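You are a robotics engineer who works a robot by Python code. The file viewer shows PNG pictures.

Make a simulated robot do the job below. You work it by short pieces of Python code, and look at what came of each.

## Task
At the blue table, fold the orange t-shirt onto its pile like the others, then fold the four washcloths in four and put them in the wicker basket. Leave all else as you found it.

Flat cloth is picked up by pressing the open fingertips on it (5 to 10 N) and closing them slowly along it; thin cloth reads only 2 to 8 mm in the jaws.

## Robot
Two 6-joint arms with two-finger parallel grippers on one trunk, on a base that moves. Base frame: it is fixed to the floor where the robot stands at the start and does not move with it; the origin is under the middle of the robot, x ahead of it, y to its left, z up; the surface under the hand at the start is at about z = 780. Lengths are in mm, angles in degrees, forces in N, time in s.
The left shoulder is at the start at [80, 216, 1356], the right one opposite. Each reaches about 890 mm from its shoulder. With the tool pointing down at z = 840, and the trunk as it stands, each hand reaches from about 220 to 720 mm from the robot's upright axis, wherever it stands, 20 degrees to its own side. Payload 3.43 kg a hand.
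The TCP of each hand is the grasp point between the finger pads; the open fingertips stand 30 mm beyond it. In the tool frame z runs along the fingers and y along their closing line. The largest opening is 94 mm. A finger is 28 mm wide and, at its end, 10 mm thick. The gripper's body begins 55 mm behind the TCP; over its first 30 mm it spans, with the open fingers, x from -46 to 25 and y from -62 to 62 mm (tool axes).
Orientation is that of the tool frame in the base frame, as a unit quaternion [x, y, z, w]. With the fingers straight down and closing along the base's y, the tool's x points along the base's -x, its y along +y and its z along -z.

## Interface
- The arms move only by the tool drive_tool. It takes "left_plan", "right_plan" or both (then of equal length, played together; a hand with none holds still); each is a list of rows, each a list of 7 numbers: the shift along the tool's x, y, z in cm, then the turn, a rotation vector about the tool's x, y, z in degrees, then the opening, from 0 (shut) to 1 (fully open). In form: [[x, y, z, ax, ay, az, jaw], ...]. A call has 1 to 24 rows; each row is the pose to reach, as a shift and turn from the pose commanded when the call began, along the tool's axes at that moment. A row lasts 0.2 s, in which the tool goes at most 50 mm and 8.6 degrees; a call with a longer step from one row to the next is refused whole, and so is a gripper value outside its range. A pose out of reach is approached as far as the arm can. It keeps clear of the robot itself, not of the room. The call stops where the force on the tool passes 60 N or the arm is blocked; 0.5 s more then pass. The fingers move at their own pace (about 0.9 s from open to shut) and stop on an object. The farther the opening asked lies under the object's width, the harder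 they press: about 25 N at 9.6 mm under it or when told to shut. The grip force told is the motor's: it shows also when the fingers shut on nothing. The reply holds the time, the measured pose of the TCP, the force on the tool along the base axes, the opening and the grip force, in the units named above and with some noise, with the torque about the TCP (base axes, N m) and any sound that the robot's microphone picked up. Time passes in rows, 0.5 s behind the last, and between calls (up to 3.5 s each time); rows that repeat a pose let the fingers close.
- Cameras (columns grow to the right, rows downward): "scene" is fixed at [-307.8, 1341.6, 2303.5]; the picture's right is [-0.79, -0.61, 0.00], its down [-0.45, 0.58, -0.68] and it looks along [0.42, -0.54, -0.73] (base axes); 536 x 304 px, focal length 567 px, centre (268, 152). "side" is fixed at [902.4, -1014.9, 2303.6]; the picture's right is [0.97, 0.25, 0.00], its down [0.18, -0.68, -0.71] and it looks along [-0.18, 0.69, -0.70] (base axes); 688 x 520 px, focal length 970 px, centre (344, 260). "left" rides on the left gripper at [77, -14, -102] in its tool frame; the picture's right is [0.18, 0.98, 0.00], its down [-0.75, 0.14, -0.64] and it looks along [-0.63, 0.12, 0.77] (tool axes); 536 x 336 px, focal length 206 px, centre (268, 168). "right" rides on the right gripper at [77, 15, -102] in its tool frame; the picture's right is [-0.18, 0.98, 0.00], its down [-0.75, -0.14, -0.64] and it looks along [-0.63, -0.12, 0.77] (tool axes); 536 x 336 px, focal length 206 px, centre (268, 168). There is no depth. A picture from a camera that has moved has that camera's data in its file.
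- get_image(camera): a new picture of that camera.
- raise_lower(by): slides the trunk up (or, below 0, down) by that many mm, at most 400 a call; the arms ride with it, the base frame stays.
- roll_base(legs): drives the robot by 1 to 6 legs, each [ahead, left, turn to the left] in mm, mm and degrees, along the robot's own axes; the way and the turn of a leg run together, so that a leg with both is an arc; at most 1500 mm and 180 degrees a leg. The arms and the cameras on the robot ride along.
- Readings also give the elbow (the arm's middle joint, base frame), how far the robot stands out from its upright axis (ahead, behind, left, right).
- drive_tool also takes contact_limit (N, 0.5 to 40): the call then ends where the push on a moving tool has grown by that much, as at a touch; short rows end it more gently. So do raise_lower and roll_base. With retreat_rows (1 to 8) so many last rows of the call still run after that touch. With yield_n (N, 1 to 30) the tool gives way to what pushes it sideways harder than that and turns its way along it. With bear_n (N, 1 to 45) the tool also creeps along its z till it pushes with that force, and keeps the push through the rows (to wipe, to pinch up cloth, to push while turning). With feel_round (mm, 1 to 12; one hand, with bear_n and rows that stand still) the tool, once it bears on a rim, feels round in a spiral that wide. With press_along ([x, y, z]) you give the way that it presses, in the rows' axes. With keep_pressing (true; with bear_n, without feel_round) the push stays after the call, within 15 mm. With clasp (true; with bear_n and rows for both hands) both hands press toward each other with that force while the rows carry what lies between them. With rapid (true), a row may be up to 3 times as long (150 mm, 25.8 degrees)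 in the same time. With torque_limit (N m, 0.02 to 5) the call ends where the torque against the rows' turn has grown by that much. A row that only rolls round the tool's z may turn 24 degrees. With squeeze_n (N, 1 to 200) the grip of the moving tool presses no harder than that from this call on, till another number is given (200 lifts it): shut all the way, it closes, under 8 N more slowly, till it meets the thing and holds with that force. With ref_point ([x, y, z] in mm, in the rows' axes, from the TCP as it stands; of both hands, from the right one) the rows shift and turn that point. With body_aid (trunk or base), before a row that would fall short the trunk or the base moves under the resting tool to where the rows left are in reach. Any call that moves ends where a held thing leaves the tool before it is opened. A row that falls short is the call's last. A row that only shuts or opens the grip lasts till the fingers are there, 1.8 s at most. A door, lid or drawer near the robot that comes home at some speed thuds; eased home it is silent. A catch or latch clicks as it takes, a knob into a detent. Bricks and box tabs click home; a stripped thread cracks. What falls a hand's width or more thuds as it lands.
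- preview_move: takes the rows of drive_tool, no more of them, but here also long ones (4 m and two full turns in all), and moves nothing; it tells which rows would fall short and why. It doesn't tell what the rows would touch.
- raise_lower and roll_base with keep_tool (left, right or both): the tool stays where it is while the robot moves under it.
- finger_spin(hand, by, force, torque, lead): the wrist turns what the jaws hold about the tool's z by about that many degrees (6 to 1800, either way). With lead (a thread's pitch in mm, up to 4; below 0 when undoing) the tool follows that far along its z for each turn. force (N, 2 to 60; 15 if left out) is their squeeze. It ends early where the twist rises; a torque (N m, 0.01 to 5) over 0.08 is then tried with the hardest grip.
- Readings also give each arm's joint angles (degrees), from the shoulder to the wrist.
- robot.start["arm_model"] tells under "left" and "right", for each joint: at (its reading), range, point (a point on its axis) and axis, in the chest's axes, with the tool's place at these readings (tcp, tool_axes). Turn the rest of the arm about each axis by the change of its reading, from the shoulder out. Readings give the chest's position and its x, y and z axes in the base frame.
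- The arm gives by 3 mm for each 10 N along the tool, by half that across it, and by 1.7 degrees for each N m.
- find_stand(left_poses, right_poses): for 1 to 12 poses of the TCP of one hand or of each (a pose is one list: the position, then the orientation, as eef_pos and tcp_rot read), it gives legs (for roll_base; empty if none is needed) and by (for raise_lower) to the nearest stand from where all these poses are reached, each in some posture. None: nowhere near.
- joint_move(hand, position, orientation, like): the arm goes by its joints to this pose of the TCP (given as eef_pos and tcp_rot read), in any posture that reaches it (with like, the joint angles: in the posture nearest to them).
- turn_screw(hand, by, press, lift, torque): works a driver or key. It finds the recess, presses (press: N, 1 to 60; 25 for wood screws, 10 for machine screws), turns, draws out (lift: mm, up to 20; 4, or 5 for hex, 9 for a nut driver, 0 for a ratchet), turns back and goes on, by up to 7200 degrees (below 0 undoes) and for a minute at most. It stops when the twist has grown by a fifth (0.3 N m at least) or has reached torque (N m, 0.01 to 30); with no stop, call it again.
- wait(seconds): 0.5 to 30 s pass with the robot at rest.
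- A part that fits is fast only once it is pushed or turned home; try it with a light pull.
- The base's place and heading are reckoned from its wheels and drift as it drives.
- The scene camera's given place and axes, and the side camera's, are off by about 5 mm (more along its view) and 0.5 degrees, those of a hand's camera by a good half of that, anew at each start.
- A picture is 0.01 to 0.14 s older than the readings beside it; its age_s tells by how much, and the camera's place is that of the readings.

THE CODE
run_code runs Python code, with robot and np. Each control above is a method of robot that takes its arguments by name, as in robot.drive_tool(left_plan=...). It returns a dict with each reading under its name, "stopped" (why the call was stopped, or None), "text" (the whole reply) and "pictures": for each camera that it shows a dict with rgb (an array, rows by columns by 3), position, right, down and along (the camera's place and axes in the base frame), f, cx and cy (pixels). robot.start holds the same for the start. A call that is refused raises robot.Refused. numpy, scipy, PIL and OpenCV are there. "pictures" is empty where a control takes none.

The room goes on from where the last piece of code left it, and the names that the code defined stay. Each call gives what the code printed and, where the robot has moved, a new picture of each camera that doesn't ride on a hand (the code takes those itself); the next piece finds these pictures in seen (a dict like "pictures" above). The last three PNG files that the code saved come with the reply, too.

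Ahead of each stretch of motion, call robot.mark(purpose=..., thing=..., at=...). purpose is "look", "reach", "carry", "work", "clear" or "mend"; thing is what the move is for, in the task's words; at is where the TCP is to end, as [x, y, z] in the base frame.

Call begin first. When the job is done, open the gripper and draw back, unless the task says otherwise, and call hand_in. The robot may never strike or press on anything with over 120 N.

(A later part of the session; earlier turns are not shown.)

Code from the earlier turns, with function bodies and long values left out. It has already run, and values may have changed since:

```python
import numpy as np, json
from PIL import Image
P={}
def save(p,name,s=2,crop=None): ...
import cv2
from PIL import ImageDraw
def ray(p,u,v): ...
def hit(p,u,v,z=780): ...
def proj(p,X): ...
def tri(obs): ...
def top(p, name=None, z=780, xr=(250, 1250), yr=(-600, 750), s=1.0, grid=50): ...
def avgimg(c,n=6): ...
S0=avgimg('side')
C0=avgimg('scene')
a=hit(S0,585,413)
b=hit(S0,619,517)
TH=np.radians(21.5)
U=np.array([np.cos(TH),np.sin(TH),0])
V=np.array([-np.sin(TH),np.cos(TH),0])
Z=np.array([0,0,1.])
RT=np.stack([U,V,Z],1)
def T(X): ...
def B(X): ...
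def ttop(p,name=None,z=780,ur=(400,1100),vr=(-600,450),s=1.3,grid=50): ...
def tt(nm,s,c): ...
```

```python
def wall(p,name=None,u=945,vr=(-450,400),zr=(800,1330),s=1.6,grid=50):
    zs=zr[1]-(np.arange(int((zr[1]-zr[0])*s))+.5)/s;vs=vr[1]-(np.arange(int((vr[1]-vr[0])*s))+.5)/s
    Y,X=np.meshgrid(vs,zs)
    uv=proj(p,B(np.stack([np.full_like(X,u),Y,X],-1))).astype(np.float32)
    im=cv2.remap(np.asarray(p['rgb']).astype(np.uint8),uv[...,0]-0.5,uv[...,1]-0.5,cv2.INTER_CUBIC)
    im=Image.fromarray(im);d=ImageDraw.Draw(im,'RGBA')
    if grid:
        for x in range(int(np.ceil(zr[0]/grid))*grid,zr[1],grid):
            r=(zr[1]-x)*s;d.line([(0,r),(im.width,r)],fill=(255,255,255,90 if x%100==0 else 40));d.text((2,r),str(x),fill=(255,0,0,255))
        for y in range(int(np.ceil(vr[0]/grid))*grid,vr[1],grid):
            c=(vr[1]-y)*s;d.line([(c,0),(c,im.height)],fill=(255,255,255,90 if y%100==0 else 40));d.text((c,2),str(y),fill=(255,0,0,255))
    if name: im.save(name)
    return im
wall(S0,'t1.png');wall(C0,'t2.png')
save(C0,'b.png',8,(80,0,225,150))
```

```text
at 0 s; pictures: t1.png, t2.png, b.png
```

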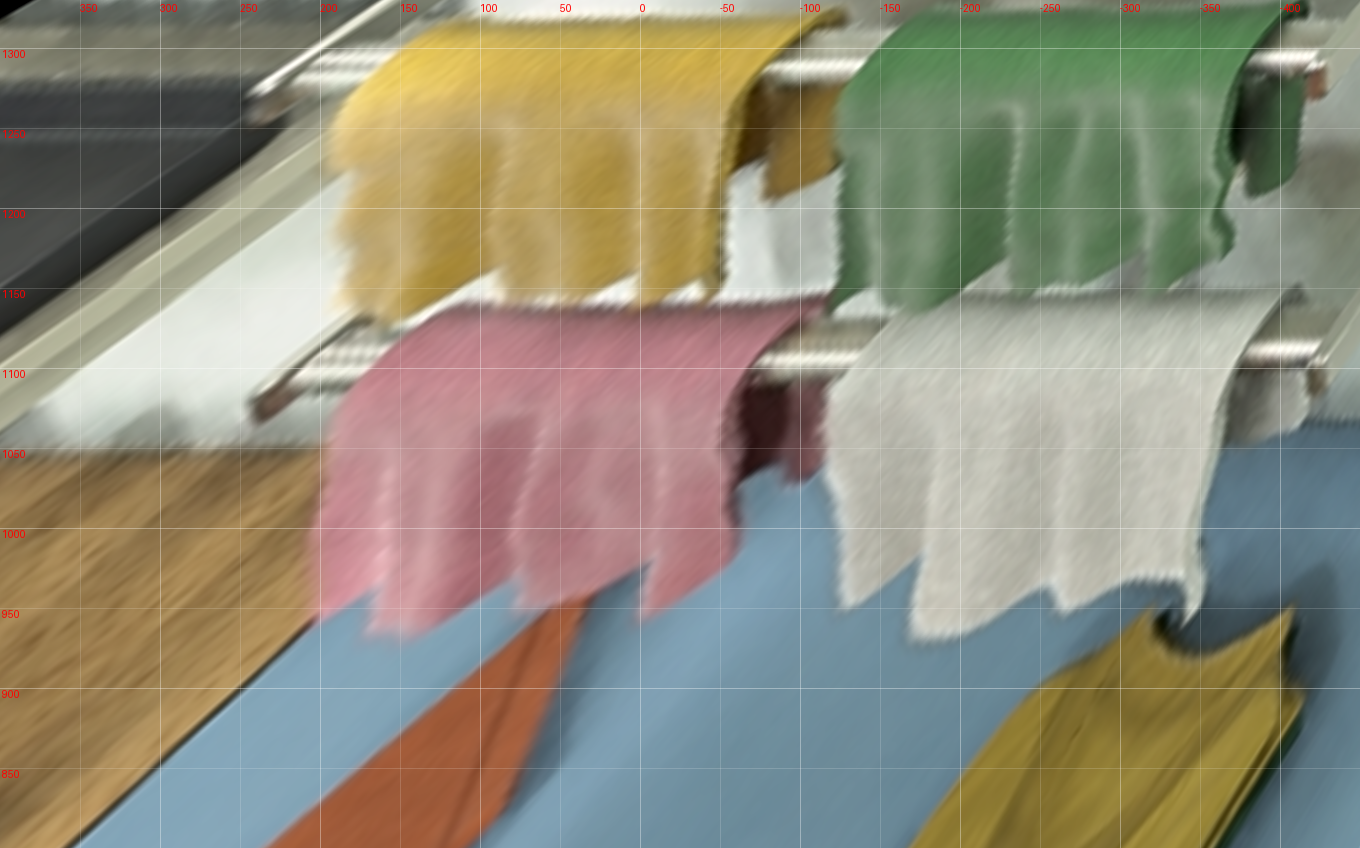

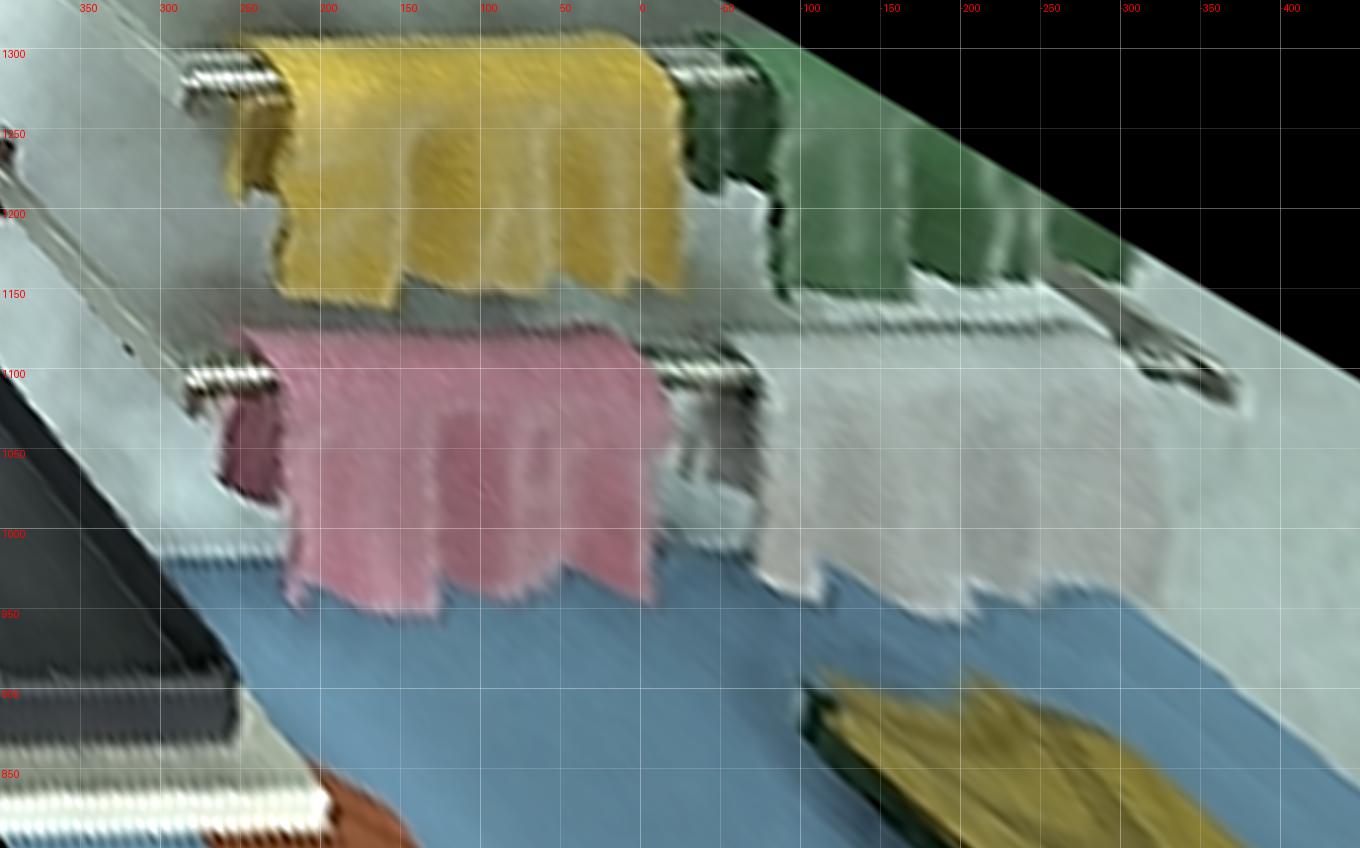

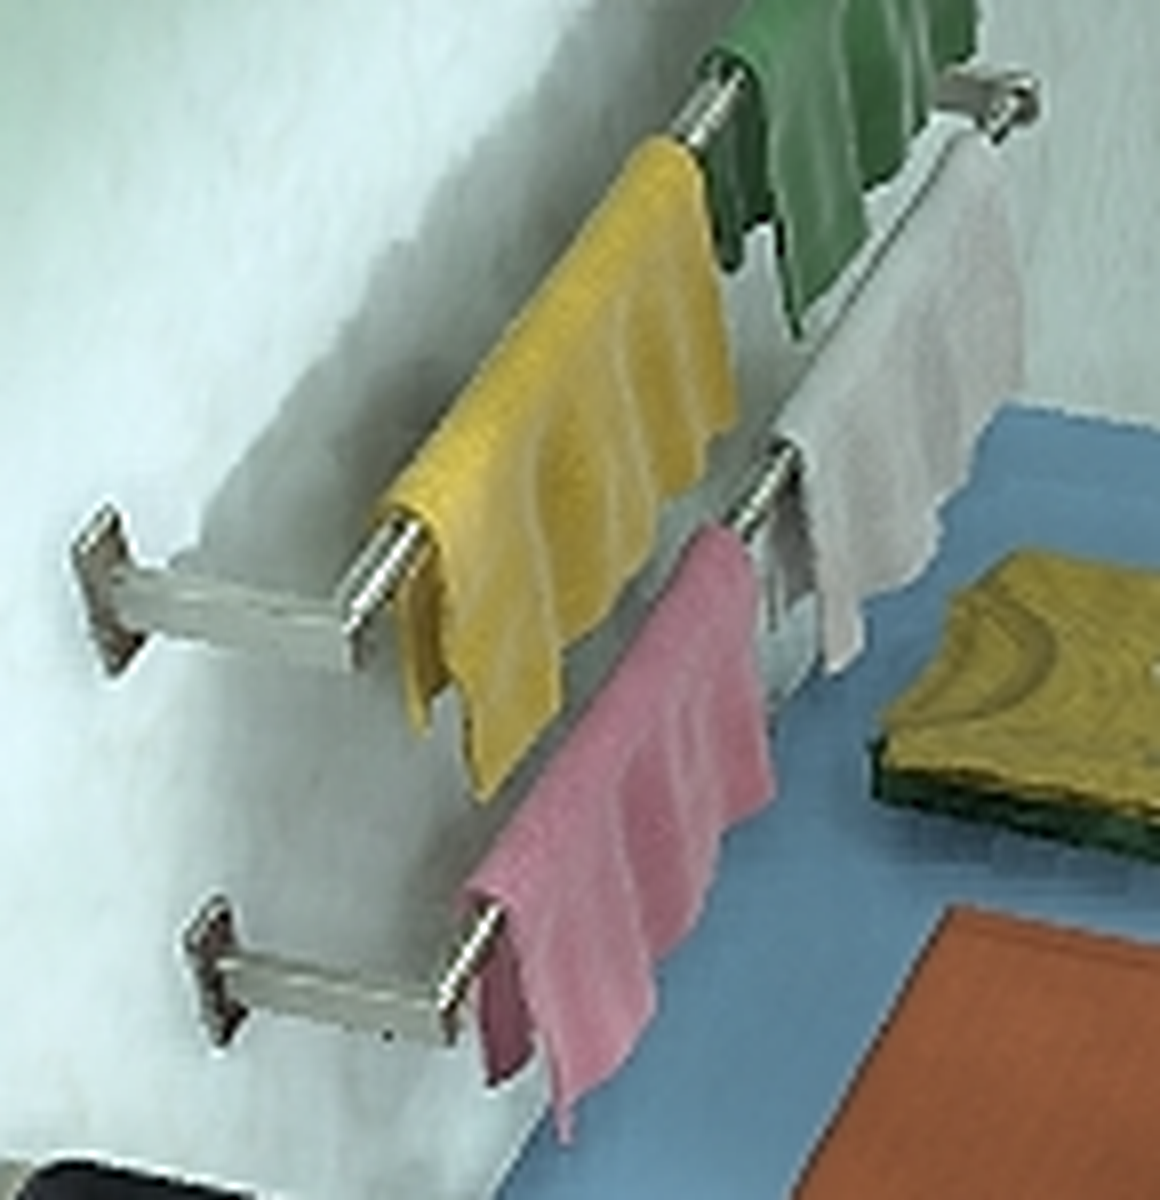

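```python
from scipy.spatial.transform import Rotation as Ro, Slerp
from scipy.optimize import least_squares
AM=robot.start['arm_model']
def fk(h,q):
    m=AM[h];R=np.eye(3);t=np.zeros(3);pts=[]
    for i in range(7):
        p=np.array(m['point'][i]);pts.append(R@p+t)
        a=np.array(m['axis'][i])
        if np.linalg.norm(a)<.5: continue
        Ri=Ro.from_rotvec(a/np.linalg.norm(a)*np.radians(q[i]-m['at'][i])).as_matrix()
        t=R@(p-Ri@p)+t;R=R@Ri
    return R@np.array(m['tcp'])+t,R@np.array(m['tool_axes']).T,np.array(pts)
IDX=[0,1,3,4,5,6]
def ik(h,p,R,st,q0=None):
    # p,R in table frame; st=(u,v,heading rel. table,chest z)
    Rc=Ro.from_euler('z',st[2],degrees=True).as_matrix();o=np.array([st[0],st[1],st[3]])
    pc=Rc.T@(np.array(p)-o);Rr=Rc.T@R
    m=AM[h];rg=np.array(m['range'])[IDX]
    if q0 is None: q0=[0,30,0,70,0,-60,0]
    def full(x):
        q=np.zeros(7);q[IDX]=x;return q
    def f(x):
        a,b,_=fk(h,full(x));return np.r_[a-pc,200*Ro.from_matrix(b@Rr.T).as_rotvec()]
    x0=np.clip(np.array(q0,float)[IDX],rg[:,0]+.5,rg[:,1]-.5)
    s=least_squares(f,x0,bounds=(rg[:,0],rg[:,1]),xtol=1e-4,ftol=1e-6,max_nfev=40)
    q=full(s.x);pts=fk(h,q)[2]@Rc.T+o
    return q,np.linalg.norm(s.fun),pts
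R0=np.diag([-1.,1,-1])
def ori(yaw=0,tilt=0,roll=0,spin=0):
    # table frame. tilt>0: fingers point forward (along yaw); roll>0: fingers point to the left; spin about the tool z
    return (Ro.from_euler('z',yaw,degrees=True)*Ro.from_euler('y',-tilt,degrees=True)*Ro.from_euler('x',roll,degrees=True)).as_matrix()@R0@Ro.from_euler('z',spin,degrees=True).as_matrix()
def chk(st,L):
    print('stand',st)
    for h,p,o in L:
        q,e,pts=ik(h,p,ori(*o),st);print(' ',h,p,o,'err%.1f'%e,q[IDX].round(),'elb',pts[3].round(),'wr',pts[5].round())
L=[('left',(985,200,812),(0,35)),('right',(908,-100,812),(0,35)),('left',(705,200,812),(0,0)),('right',(785,-100,812),(0,0)),
('left',(525,200,812),(0,35)),('right',(605,-100,812),(0,35)),('left',(810,200,812),(0,0)),('right',(730,-100,812),(0,0)),
('left',(825,270,812),(-90,30)),('right',(690,270,812),(-90,30)),('left',(825,-100,822),(-90,-25)),('right',(690,-100,822),(-90,-25)),
('left',(825,-100,822),(-90,0)),('right',(690,-100,822),(-90,0)),('left',(960,-205,860),(0,35)),('right',(960,-340,860),(0,35))]
for st in [(200,50,0,1300),(200,50,0,1356),(170,50,0,1260)]: chk(st,L)
# base outline
for px in [(412/2,950/2),(250/2,850/2),(378/2,975/2)]:
    print([T(hit(S0,*px,z)).round() for z in (100,200,300)])
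X,e=tri([(S0,140.5,467),(C0,1118/3,842/3)]);print(X,e)
X,e=tri([(S0,188,489),(C0,1046/3,765/3)]);print(X,e)
X,e=tri([(S0,188,489),(C0,1188/3,665/3)]);print(X,e)
```

```text
stand (200, 50, 0, 1300)
  left (985, 200, 812) (0, 35) err0.0 [ -6.  46.  34.  -5. -45.   9.] elb [ 564.  234. 1074.] wr [867. 200. 980.]
  right (908, -100, 812) (0, 35) err0.0 [ -7.  27.  68.  -5. -60.   8.] elb [ 474. -141.  993.] wr [ 790. -100.  980.]
  left (705, 200, 812) (0, 0) err0.0 [  -9.   13.   95.    0. -108.    9.] elb [395. 248. 955.] wr [ 705.  200. 1017.]
  right (785, -100, 812) (0, 0) err0.0 [  -7.   26.   76.   -0. -102.    7.] elb [ 469. -141.  990.] wr [ 785. -100. 1017.]
  left (525, 200, 812) (0, 35) err0.0 [-27. -35. 131. -17. -65.  30.] elb [123. 346. 981.] wr [407. 200. 980.]
  right (605, -100, 812) (0, 35) err0.0 [-18. -22. 124. -11. -69.  18.] elb [ 184. -196.  950.] wr [ 487. -100.  980.]
  left (810, 200, 812) (0, 0) err0.0 [ -7.  30.  68.   0. -99.   7.] elb [ 493.  239. 1006.] wr [ 810.  200. 1017.]
  right (730, -100, 812) (0, 0) err0.0 [  -8.   17.   90.   -0. -106.    8.] elb [ 418. -146.  964.] wr [ 730. -100. 1017.]
  left (825, 270, 812) (-90, 30) err0.0 [ 11.  35.  56.  30. -96. -99.] elb [ 513.  311. 1024.] wr [825. 372. 990.]
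  right (690, 270, 812) (-90, 30) err42.5 [-53.  59.  13. -17. -88. 145.] elb [ 480.   97. 1147.] wr [ 657.  327. 1013.]
  left (825, -100, 822) (-90, -25) err58.2 [-39.  61.  12. -19. -78. -48.] elb [ 539.   53. 1158.] wr [ 766. -134. 1032.]
  right (690, -100, 822) (-90, -25) err0.0 [   3.   10.   98.   26. -107.   95.] elb [ 376. -171.  949.] wr [ 690. -187. 1008.]
  left (825, -100, 822) (-90, 0) err19.8 [-34.  61.  12.   0. -70. -56.] elb [ 558.   79. 1157.] wr [ 802.  -85. 1032.]
  right (690, -100, 822) (-90, 0) err0.0 [  -9.   11.   99.   -0. -110.   99.] elb [ 383. -149.  951.] wr [ 690. -100. 1027.]
  left (960, -205, 860) (0, 35) err83.0 [-39.  62.  13. -27. -38.  51.] elb [ 543.   55. 1161.] wr [ 774. -129. 1040.]
  right (960, -340, 860) (0, 35) err0.0 [ 17.  42.  49.  11. -58. -20.] elb [ 538. -246. 1056.] wr [ 842. -340. 1028.]
stand (200, 50, 0, 1356)
  left (985, 200, 812) (0, 35) err15.8 [ -6.  51.  12.  -7. -28.  12.] elb [ 584.  232. 1158.] wr [851. 203. 985.]
  right (908, -100, 812) (0, 35) err0.0 [ -7.  28.  55.  -6. -49.  10.] elb [ 482. -140. 1054.] wr [ 790. -100.  980.]
  left (705, 200, 812) (0, 0) err0.0 [ -9.  12.  86.   0. -98.   9.] elb [ 389.  249. 1009.] wr [ 705.  200. 1017.]
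  right (785, -100, 812) (0, 0) err0.0 [ -7.  26.  66.  -0. -91.   7.] elb [ 469. -141. 1046.] wr [ 785. -100. 1017.]
  left (525, 200, 812) (0, 35) err0.0 [-27. -34. 121. -18. -56.  33.] elb [ 127.  344. 1035.] wr [407. 200. 980.]
  right (605, -100, 812) (0, 35) err0.0 [-18. -22. 114. -12. -59.  21.] elb [ 184. -196. 1006.] wr [ 487. -100.  980.]
  left (810, 200, 812) (0, 0) err0.0 [ -7.  31.  57.   0. -88.   7.] elb [ 496.  239. 1064.] wr [ 810.  200. 1017.]
  right (730, -100, 812) (0, 0) err0.0 [ -8.  16.  81.  -0. -96.   8.] elb [ 414. -146. 1018.] wr [ 730. -100. 1017.]
  left (825, 270, 812) (-90, 30) err0.0 [  11.   38.   39.   30.  -85. -106.] elb [ 529.  314. 1095.] wr [825. 372. 990.]
  right (690, 270, 812) (-90, 30) err60.4 [-52.  55.  13. -17. -80. 146.] elb [ 474.   87. 1180.] wr [ 644.  309. 1025.]
  left (825, -100, 822) (-90, -25) err75.4 [-39.  57.  12. -19. -71. -47.] elb [ 531.   61. 1189.] wr [ 751. -119. 1043.]
  right (690, -100, 822) (-90, -25) err0.0 [  3.   9.  89.  25. -98.  91.] elb [ 371. -170. 1003.] wr [ 690. -187. 1008.]
  left (825, -100, 822) (-90, 0) err37.8 [-34.  57.  12.   0. -62. -56.] elb [ 548.   86. 1187.] wr [ 783.  -72. 1039.]
  right (690, -100, 822) (-90, 0) err0.0 [  -9.   10.   91.   -0. -101.   99.] elb [ 375. -151. 1005.] wr [ 690. -100. 1027.]
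  left (960, -205, 860) (0, 35) err103.6 [-38.  58.  12. -28. -33.  53.] elb [ 536.   63. 1195.] wr [ 761. -114. 1053.]
  right (960, -340, 860) (0, 35) err0.0 [ 17.  46.  32.  14. -45. -24.] elb [ 553. -251. 1131.] wr [ 842. -340. 1028.]
stand (170, 50, 0, 1260)
  left (985, 200, 812) (0, 35) err0.0 [ -6.  55.  22.  -5. -43.   9.] elb [ 567.  232. 1084.] wr [867. 200. 980.]
  right (908, -100, 812) (0, 35) err0.0 [ -7.  32.  65.  -4. -63.   8.] elb [ 473. -139.  974.] wr [ 790. -100.  980.]
  left (705, 200, 812) (0, 0) err0.0 [  -8.   19.   94.    0. -113.    8.] elb [401. 244. 929.] wr [ 705.  200. 1017.]
  right (785, -100, 812) (0, 0) err0.0 [  -7.   32.   73.   -0. -105.    7.] elb [ 471. -139.  972.] wr [ 785. -100. 1017.]
  left (525, 200, 812) (0, 35) err0.0 [-23. -29. 136. -13. -74.  23.] elb [117. 321. 926.] wr [407. 200. 980.]
  right (605, -100, 812) (0, 35) err0.0 [-15. -16. 127.  -9. -77.  15.] elb [ 189. -183.  901.] wr [ 487. -100.  980.]
  left (810, 200, 812) (0, 0) err0.0 [  -7.   37.   65.    0. -101.    7.] elb [494. 237. 991.] wr [ 810.  200. 1017.]
  right (730, -100, 812) (0, 0) err0.0 [  -8.   23.   88.   -0. -111.    8.] elb [ 423. -142.  940.] wr [ 730. -100. 1017.]
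  left (825, 270, 812) (-90, 30) err0.0 [ 11.  41.  52.  30. -98. -98.] elb [ 511.  314. 1011.] wr [825. 372. 990.]
  right (690, 270, 812) (-90, 30) err43.5 [-51.  63.  13. -18. -90. 142.] elb [ 465.   97. 1128.] wr [ 653.  327. 1011.]
  left (825, -100, 822) (-90, -25) err63.4 [-38.  65.  12. -19. -80. -50.] elb [ 520.   54. 1138.] wr [ 758. -131. 1031.]
  right (690, -100, 822) (-90, -25) err0.0 [   3.   16.   97.   27. -111.   97.] elb [ 383. -172.  921.] wr [ 690. -187. 1008.]
  left (825, -100, 822) (-90, 0) err26.3 [-32.  65.  12.   0. -72. -58.] elb [ 540.   81. 1139.] wr [ 794.  -80. 1033.]
  right (690, -100, 822) (-90, 0) err1.1 [  -8.   17.   98.   -0. -115.   98.] elb [ 390. -145.  925.] wr [ 689. -100. 1026.]
  left (960, -205, 860) (0, 35) err89.9 [-37.  65.  12. -25. -39.  48.] elb [ 524.   58. 1140.] wr [ 764. -125. 1035.]
  right (960, -340, 860) (0, 35) err0.0 [ 16.  49.  43.  11. -59. -19.] elb [ 537. -250. 1052.] wr [ 842. -340. 1028.]
[array([275., 172., 100.]), array([283., 107., 200.]), array([292.,  41., 300.])]
[array([ 56., 359., 100.]), array([ 75., 285., 200.]), array([ 94., 211., 300.])]
[array([230., 140., 100.]), array([241.,  75., 200.]), array([252.,  11., 300.])]
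[ 85.71505838 142.83459504 271.55696392] [array([ 0.4, -0. ]), array([0.3, 0. ])]
[224.54830318 107.14659765 284.35508782] [array([ 0.3, -0. ]), array([ 0.2, -0. ])]
[194.83368799  -9.14952882 439.25213924] [array([-39.6,   3.4]), array([-21.6,  -3.2])]
at 0 s; pictures: none, as the robot has not moved
```

```python
def segd(a,b,c,d,n=12):
    s=np.linspace(0,1,n)[:,None]
    A=a+(b-a)*s;C=c+(d-c)*s
    return np.linalg.norm(A[:,None]-C[None],axis=-1).min()
def caps(h,p,R,pts):
    p=np.array(p,float);cy=-14 if h=='left' else 15
    w=lambda x:p+R@np.array(x,float)
    return [(pts[1],pts[3],50),(pts[3],pts[5],40),(pts[5],w([0,0,-120]),38),(w([-10,-25,-85]),w([-10,25,-85]),38),(w([20,0,-125]),w([80,cy,-105]),24),(w([0,0,-55]),w([0,0,15]),22)]
def pair(st,pl,ol,pr,orr):
    Rl=ori(*ol);Rr=ori(*orr)
    ql,el,Pl=ik('left',pl,Rl,st);qr,er,Pr=ik('right',pr,Rr,st)
    d=min(segd(a,b,c,e)-r1-r2 for a,b,r1 in caps('left',pl,Rl,Pl) for c,e,r2 in caps('right',pr,Rr,Pr))
    return round(el),round(er),round(d),int(ql[3]),int(ql[5]),int(qr[3]),int(qr[5])
for st in [(230,110,0,1280),(230,180,0,1280),(230,180,-20,1280),(230,260,-30,1280),(230,0,0,1280),(230,-100,0,1280),(230,-200,0,1280)]:
    print(st)
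    print('  far ',pair(st,(982,196,812),(0,35),(908,-100,812),(0,20)),'near',pair(st,(530,196,812),(0,40),(605,-100,812),(0,40)),'near end',pair(st,(804,196,825),(0,-10),(730,-100,825),(0,-10)))
    print('  half',pair(st,(825,278,812),(-90,35),(690,278,812),(-90,35)),pair(st,(825,90,960),(-90,0),(690,90,960),(-90,0)),pair(st,(825,-100,850),(-90,-45),(690,-100,850),(-90,-45)))
    print('  grab',pair(st,(825,-90,822),(-90,0),(690,-90,822),(-90,0)),pair(st,(960,-205,860),(0,35),(960,-340,860),(0,35)))
```

```text
(230, 110, 0, 1280)
  far  (0, 0, 176, 51, -55, 71, -80) near (0, 0, 181, 131, -76, 131, -59) near end (0, 23, 181, 69, -111, 94, -114)
  half (0, 9, -71, 69, -100, 12, -97) (20, 70, -38, 76, -114, 118, -114) (95, 8, 9, 12, -90, 100, -114)
  grab (18, 1, 9, 12, -71, 108, -114) (90, 0, 9, 12, -40, 56, -64)
(230, 180, 0, 1280)
  far  (0, 0, 176, 41, -52, 70, -80) near (0, 0, 168, 125, -85, 129, -63) near end (0, 22, 181, 62, -108, 93, -114)
  half (0, 0, -69, 71, -96, 49, -114) (0, 74, -15, 66, -114, 124, -114) (131, 28, -1, 12, -86, 95, -114)
  grab (50, 1, 9, 12, -66, 108, -114) (131, 0, 9, 12, -37, 40, -59)
(230, 180, -20, 1280)
  far  (0, 0, 176, 72, -65, 37, -65) near (0, 0, 181, 131, -92, 121, -65) near end (12, 0, 181, 85, -114, 72, -113)
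  half (0, 16, -65, 88, -104, 12, -93) (44, 58, -59, 92, -114, 104, -114) (82, 0, 9, 12, -95, 78, -114)
  grab (0, 0, 9, 25, -81, 92, -110) (69, 33, 9, 12, -44, 12, -40)
(230, 260, -30, 1280)
  far  (0, 25, 176, 74, -67, 12, -49) near (0, 0, 158, 126, -101, 112, -69) near end (12, 0, 181, 87, -114, 53, -104)
  half (0, 1, -59, 95, -101, 12, -92) (42, 50, -51, 91, -114, 98, -114) (99, 0, 9, 12, -94, 54, -112)
  grab (9, 0, 9, 12, -73, 78, -106) (87, 93, 9, 12, -44, 12, -34)
(230, 0, 0, 1280)
  far  (0, 0, 176, 57, -57, 67, -79) near (0, 0, 181, 136, -52, 127, -69) near end (0, 18, 181, 74, -114, 90, -114)
  half (0, 67, -67, 61, -104, 12, -90) (39, 55, -57, 89, -114, 102, -114) (45, 0, 9, 12, -96, 104, -106)
  grab (0, 0, -11, 48, -93, 105, -114) (33, 0, 9, 12, -44, 69, -68)
(230, -100, 0, 1280)
  far  (0, 0, 176, 55, -57, 56, -76) near (0, 0, 181, 134, -66, 118, -80) near end (0, 4, 181, 72, -113, 81, -114)
  half (0, 124, -57, 43, -102, 12, -82) (45, 26, -62, 93, -114, 80, -114) (5, 0, 9, 12, -98, 103, -96)
  grab (0, 0, -28, 66, -101, 96, -112) (0, 0, 9, 34, -57, 73, -69)
(230, -200, 0, 1280)
  far  (0, 0, 176, 45, -54, 31, -65) near (0, 0, 106, 127, -83, 105, -85) near end (0, 0, 157, 64, -109, 66, -109)
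  half (16, 184, -7, 12, -90, 12, -72) (43, 0, -57, 92, -114, 52, -107) (0, 0, -23, 51, -109, 97, -86)
  grab (0, 0, -48, 75, -104, 82, -107) (0, 0, 9, 58, -65, 71, -68)
at 0 s; pictures: none, as the robot has not moved
```

```python
from scipy.interpolate import PchipInterpolator
LAST=dict(robot.start)
OFF=np.zeros(3)   # table(camera) coords = odometry table coords + OFF
def upd(r):
    global LAST
    LAST=r;return r
def pose(h,r=None):
    r=r or LAST
    return T(r[h+'_eef_pos'])+OFF, RT.T@Ro.from_quat(r[h+'_tcp_rot']).as_matrix()
def stand(r=None):
    r=r or LAST
    c=T(r['chest position'])+OFF;return (c[0],c[1],r['robot x, y, heading'][2]-np.degrees(TH),c[2])
def show(r=None):
    r=r or LAST
    print('t',r['t'],'stopped',r['stopped'],'stand',np.round(stand(r),1))
    for h in ('left','right'):
        p,R=pose(h,r);print(' ',h,p.round(1),'zdir',R[:,2].round(2),'F',T(r[h+'_contact_force']).round(1),'w',r[h+'_width'],'g',r[h+'_finger_force'],'q',np.round(r[h+'_joint angles']).astype(int)[IDX])
    ex=[l for l in r['text'].split('\n') if not any(l.startswith(k) for k in ('t:','left_','right_','trunk travel','robot x','stands out','chest '))]
    if ex: print('  ',ex)
JAW={'left':1.0,'right':1.0}
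def mark(purpose,thing,p): robot.mark(purpose=purpose,thing=thing,at=[float(x) for x in B(np.array(p,float)-OFF)])
def path(keys,step=40,astep=7.5,jstep=0.22,n=None,ease=True,start=None):
    # keys: {hand:[(p,R,jaw_mm or None),...]} equal lengths -> {hand:[(p,R,jaw)]}
    K={}
    for h,ks in keys.items():
        p0,Rs=start[h][:2] if start else pose(h);j=start[h][2] if start else JAW[h]
        ps=[p0];rv=[np.zeros(3)];js=[j]
        for k in ks:
            ps.append(np.array(k[0],float));rv.append(Ro.from_matrix(k[1]@Rs.T).as_rotvec(degrees=True))
            if len(k)>2 and k[2] is not None: j=k[2]/94.
            js.append(j)
        K[h]=(np.array(ps),np.array(rv),np.array(js),Rs)
    d=np.max([np.maximum.reduce([np.linalg.norm(np.diff(a,axis=0),axis=1)/step,np.linalg.norm(np.diff(b,axis=0),axis=1)/astep,abs(np.diff(c))/jstep]) for a,b,c,_ in K.values()],0)+1e-3
    s=np.r_[0,np.cumsum(d)]
    N=n or max(1,int(np.ceil(s[-1]*(1.12 if ease else 1))))
    while True:
        x=np.arange(1,N+1)/N
        if ease and N>=4: x=x-0.35*np.sin(2*np.pi*x)/(2*np.pi)*min(1,8/N)
        out={};ok=True
        for h,(a,b,c,Rs) in K.items():
            f=(lambda y:PchipInterpolator(s,y,axis=0)(x*s[-1]))
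            pp=f(a);RR=Ro.from_rotvec(f(b),degrees=True).as_matrix()@Rs;jj=np.clip(f(c),0,1)
            out[h]=list(zip(pp,RR,jj))
            allp=np.vstack([a[0],pp]);allR=Ro.from_matrix(np.concatenate([Rs[None],RR]))
            if np.linalg.norm(np.diff(allp,axis=0),axis=1).max()>49 or np.degrees((allR[1:]*allR[:-1].inv()).magnitude()).max()>8.4: ok=False
        if ok: return out
        N+=1
def rows(h,seq):
    p0,Rs=pose(h)
    return [[float(x) for x in np.r_[Rs.T@(p-p0)/10,Ro.from_matrix(Rs.T@R).as_rotvec(degrees=True),j]] for p,R,j in seq]
def prev(pl):
    for i in [0]:
        kw={}
        for h,s in pl.items():
            idx=np.unique(np.linspace(0,len(s)-1,min(24,len(s))).round().astype(int));kw[h+'_plan']=rows(h,[s[k] for k in idx])
        r=robot.preview_move(**kw);print('N',len(s),r['text'])
def run(pl,quiet=False,**kw):
    N=len(next(iter(pl.values())));nc=int(np.ceil(N/24));e=np.linspace(0,N,nc+1).round().astype(int)
    for a,b in zip(e[:-1],e[1:]):
        r=upd(robot.drive_tool(**{h+'_plan':rows(h,s[a:b]) for h,s in pl.items()},**kw))
        for h,s in pl.items(): JAW[h]=float(s[b-1][2])
        if r['stopped']: break
    if not quiet: show()
    return r
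def roll(du,dv,dth=0,**kw):
    hd=np.radians(stand()[2]+dth/2);k=1 if dth==0 else np.radians(dth/2)/np.sin(np.radians(dth/2))
    a=(du*np.cos(hd)+dv*np.sin(hd))*k;l=(-du*np.sin(hd)+dv*np.cos(hd))*k
    r=upd(robot.roll_base(legs=[[float(a),float(l),float(dth)]],**kw));show();return r
def cam(c,n=1):
    p=avgimg(c,n) if n>1 else robot.get_image(camera=c)['pictures'][c]
    p=dict(p)
    if c in('left','right'): p['position']=np.array(p['position'])+B(OFF)
    return p
show()
print('left leg?',[T(hit(P['left'],295,8,z)).round() for z in (0,200,400,600)])
mark('reach','orange t-shirt',(601,480,893))
s=stand()
roll(215-s[0],50-s[1],-s[2])
```

```text
t 0.0 stopped None stand [ 3.000e-01 -0.000e+00 -2.130e+01  1.356e+03]
  left [517.1 258.5 892.6] zdir [ 0.  0. -1.] F [0. 0. 0.] w 94.1 g 0.0 q [  35    5  110    0 -114  -35]
  right [ 444.1 -121.7  919.5] zdir [-0. -0. -1.] F [0. 0. 0.] w 94.1 g 0.1 q [ -35   20   95    0 -114   35]
left leg? [array([500., 366.,   0.]), array([488., 347., 200.]), array([476., 329., 400.]), array([464., 310., 600.])]
t 2.2 stopped None stand [2.171e+02 5.080e+01 1.000e-01 1.356e+03]
  left [602.8 479.8 891.3] zdir [ 0. -0. -1.] F [-0.7 -0.1 -0.9] w 94.1 g 0.2 q [  35    5  110    0 -114  -35]
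  right [673.8  99.1 918.5] zdir [-0.   -0.01 -1.  ] F [-1.7  0.8 -0.1] w 94.1 g 0.3 q [ -35   20   95    0 -114   35]
at 2 s; pictures: scene, side
```

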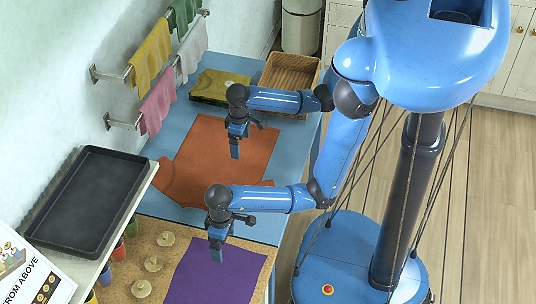

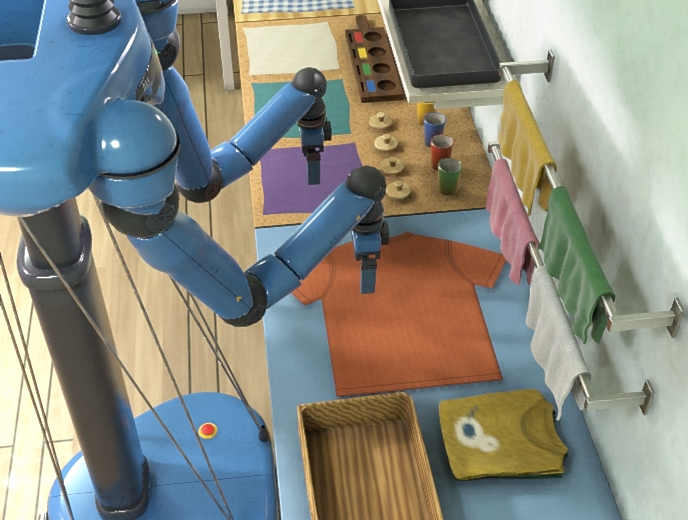

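```python
def fingers(h,r=None):
    r=r or LAST;p,R=pose(h,r);w=r[h+'_width']/2;L=[]
    for s in(-1,1):
        c=[[-14,s*w,30],[14,s*w,30],[14,s*(w+10),30],[-14,s*(w+10),30]]
        for i in range(4): L.append((c[i],c[(i+1)%4]));L.append((c[i],[c[i][0],c[i][1],-10]))
    return [(p+R@np.array(a),p+R@np.array(b)) for a,b in L]
def overlay(p,h,s=8,hw=35):
    c=proj(p,B(pose(h)[0]));x0,y0=int(c[0]-hw),int(c[1]-hw)
    im=Image.fromarray(np.asarray(p['rgb']).astype(np.uint8)).crop((x0,y0,x0+2*hw,y0+2*hw)).resize((2*hw*s,2*hw*s),Image.BICUBIC);d=ImageDraw.Draw(im)
    for a,b in fingers(h):
        d.line([tuple((proj(p,B(a))-[x0,y0])*s),tuple((proj(p,B(b))-[x0,y0])*s)],fill=(255,255,0))
    return im
def tile(ims,name,nc=2):
    w=max(i.width for i in ims);h=max(i.height for i in ims);nr=(len(ims)+nc-1)//nc
    o=Image.new('RGB',(w*nc,h*nr))
    for k,i in enumerate(ims): o.paste(i,((k%nc)*w,(k//nc)*h))
    o.save(name)
def calib(name='cal.png'):
    S=cam('side',4);C=cam('scene',4)
    tile([overlay(S,'left'),overlay(S,'right'),overlay(C,'left',14,20),overlay(C,'right',14,20)],name)
calib()
Rr=cam('right',3);ttop(Rr,'t1.png')
```

```text
at 2 s; pictures: cal.png, t1.png
```

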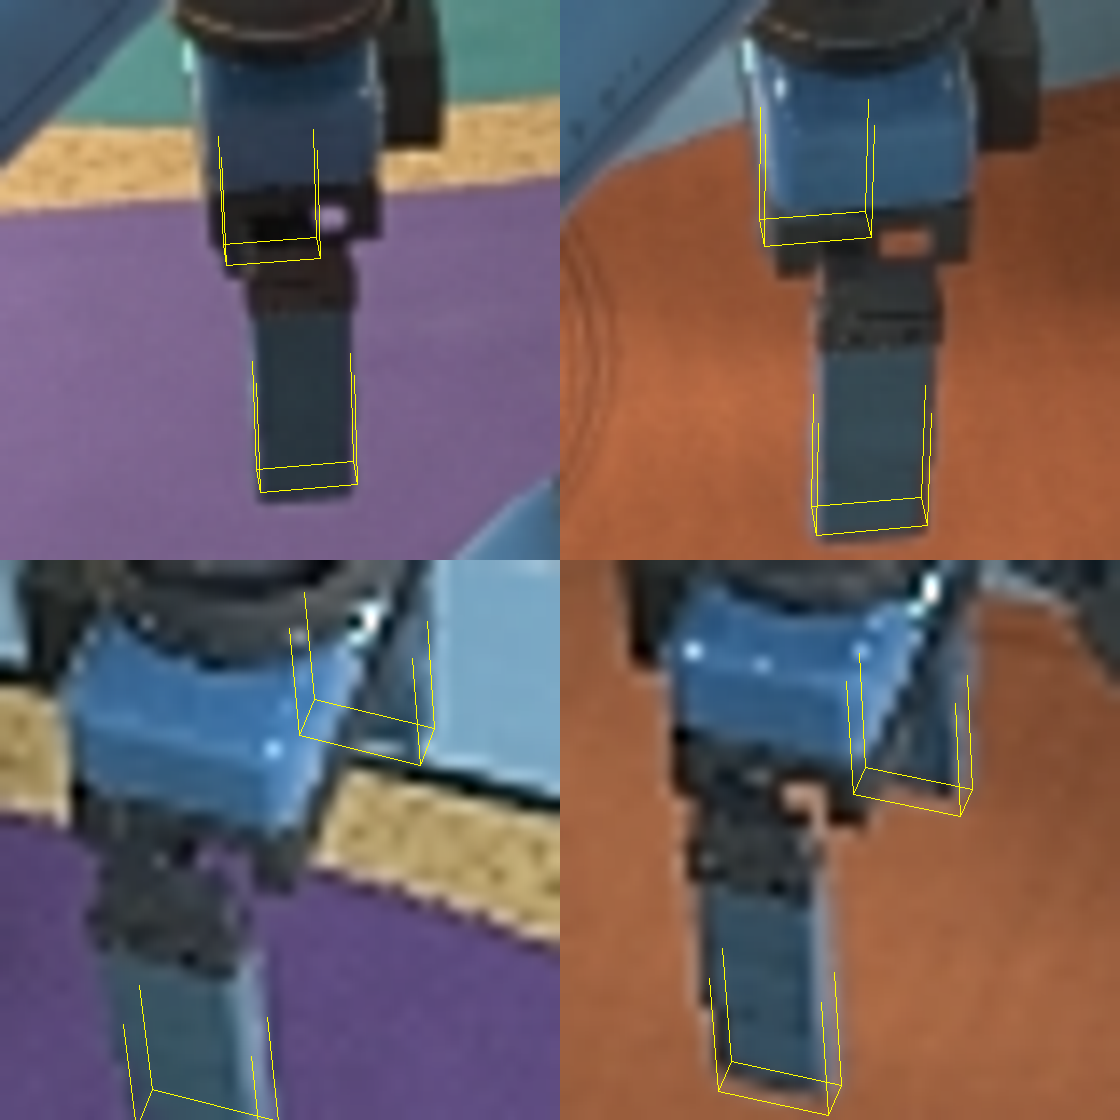

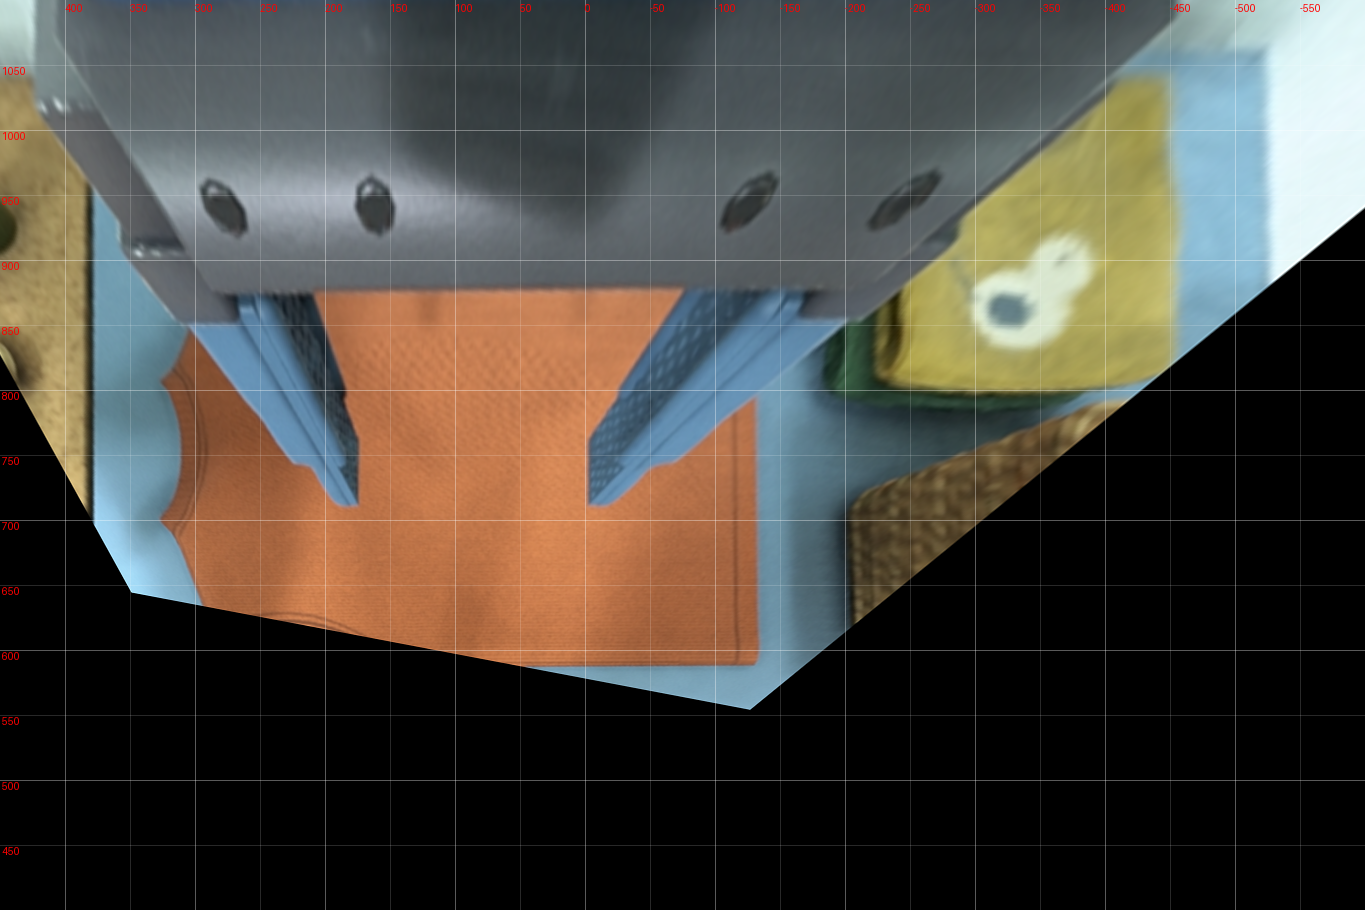

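```python
def tcp(c,R):
    # TCP such that the lowest edge of the fingertips is at c
    sx=np.clip(-R[2,0]*8,-1,1)*14
    return np.array(c,float)-R@np.array([sx,0,30.])
def qchk(pl,k=4,st=None):
    st=st or stand()
    for h,s in pl.items():
        q=LAST[h+'_joint angles']
        for i in sorted(set(list(range(0,len(s),k))+[len(s)-1])):
            q,e,pts=ik(h,s[i][0],s[i][1],st,q);print(h,i,s[i][0].round(),'e%.0f'%e,q[IDX].round(),'elb',pts[3].round(),'wr',pts[5].round())
RL=ori(0,40);RR=ori(0,20)
pL=tcp((983,197,800),RL);pR=tcp((906,-95,800),RR)
pl=path({'left':[((790,270,880),ori(0,28),60),(pL,RL,45)],'right':[((820,-30,885),ori(0,14),60),(pR,RR,45)]})
qchk(pl);prev(pl)
```

```text
left 0 [618. 453. 891.] e0 [  31.    3.  112.    2. -112.  -30.] elb [345. 296. 996.] wr [ 606.  453. 1096.]
left 4 [702. 342. 887.] e0 [ 12.   1. 112.   4. -95. -12.] elb [339. 276. 994.] wr [ 639.  342. 1082.]
left 8 [824. 250. 875.] e0 [ -2.  11.  93.  -1. -73.   2.] elb [ 402.  262. 1008.] wr [ 719.  250. 1051.]
left 12 [947. 203. 841.] e0 [ -7.  30.  56.  -6. -48.   9.] elb [ 506.  241. 1060.] wr [ 818.  203. 1001.]
left 13 [974. 197. 832.] e0 [ -7.  37.  42.  -7. -39.  11.] elb [ 541.  235. 1088.] wr [843. 197. 989.]
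right 0 [690.  84. 917.] e0 [ -33.   19.   95.   -1. -113.   32.] elb [ 428.  -80. 1027.] wr [ 684.   85. 1122.]
right 4 [761.  19. 903.] e0 [ -23.   20.   90.   -4. -102.   22.] elb [ 444. -102. 1029.] wr [ 729.   20. 1106.]
right 8 [840. -45. 877.] e0 [-14.  25.  78.  -4. -87.  13.] elb [ 476. -121. 1042.] wr [ 785.  -45. 1074.]
right 12 [898. -88. 842.] e0 [ -8.  31.  60.  -3. -72.   9.] elb [ 515. -133. 1066.] wr [ 830.  -87. 1035.]
right 13 [909. -95. 833.] e0 [ -7.  33.  55.  -3. -68.   8.] elb [ 525. -135. 1074.] wr [ 839.  -95. 1026.]
N 14 every row is in reach
at 2 s; pictures: scene, side
```

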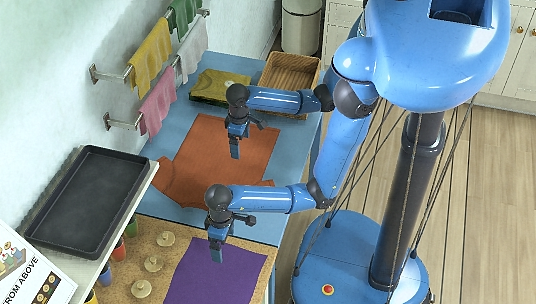

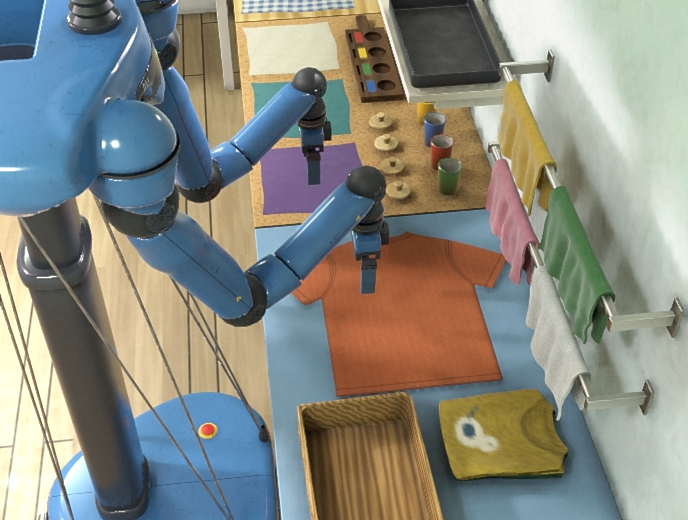

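```python
pL=tcp((982,197,794),RL);pR=tcp((906,-95,794),RR)
pl=path({'left':[((790,270,872),ori(0,30),60),(pL,RL,45)],'right':[((820,-30,885),ori(0,14),60),(pR,RR,45)]})
mark('reach','orange t-shirt',pL)
run(pl)
def look(name='h.png',s=1.5):
    global HL,HR
    HL=cam('left');HR=cam('right')
    tile([Image.fromarray(np.asarray(p['rgb'])[::-1,::-1].copy()).resize((int(536*s),int(336*s)),Image.LANCZOS) for p in (HL,HR)],name)
def side(name='s.png',crop=(240,180,620,520),s=3):
    global S
    S=cam('side',3);save(S,name,s,crop)
look();side()
tile([ttop(HL,None,782,(860,1060),(80,320),3,20),ttop(HR,None,782,(800,1000),(-220,20),3,20)],'t1.png')
```

```text
t 6.0 stopped None stand [2.146e+02 4.870e+01 1.000e-01 1.356e+03]
  left [972.4 196.6 827.3] zdir [ 0.64  0.   -0.77] F [-0.9  0.1  0.4] w 45.1 g 0.1 q [ -7  37  40  -8 -38  11]
  right [908.  -95.4 827.8] zdir [ 0.34  0.   -0.94] F [-0.8  1.4  0.8] w 45.1 g 0.0 q [ -8  34  53  -3 -67   8]
   ["left joints allow a turn about the tool's z of: [180.0, -160.0]", "right joints allow a turn about the tool's z of: [160.0, -180.0]"]
at 6 s; pictures: scene, side, h.png, s.png, t1.png
```

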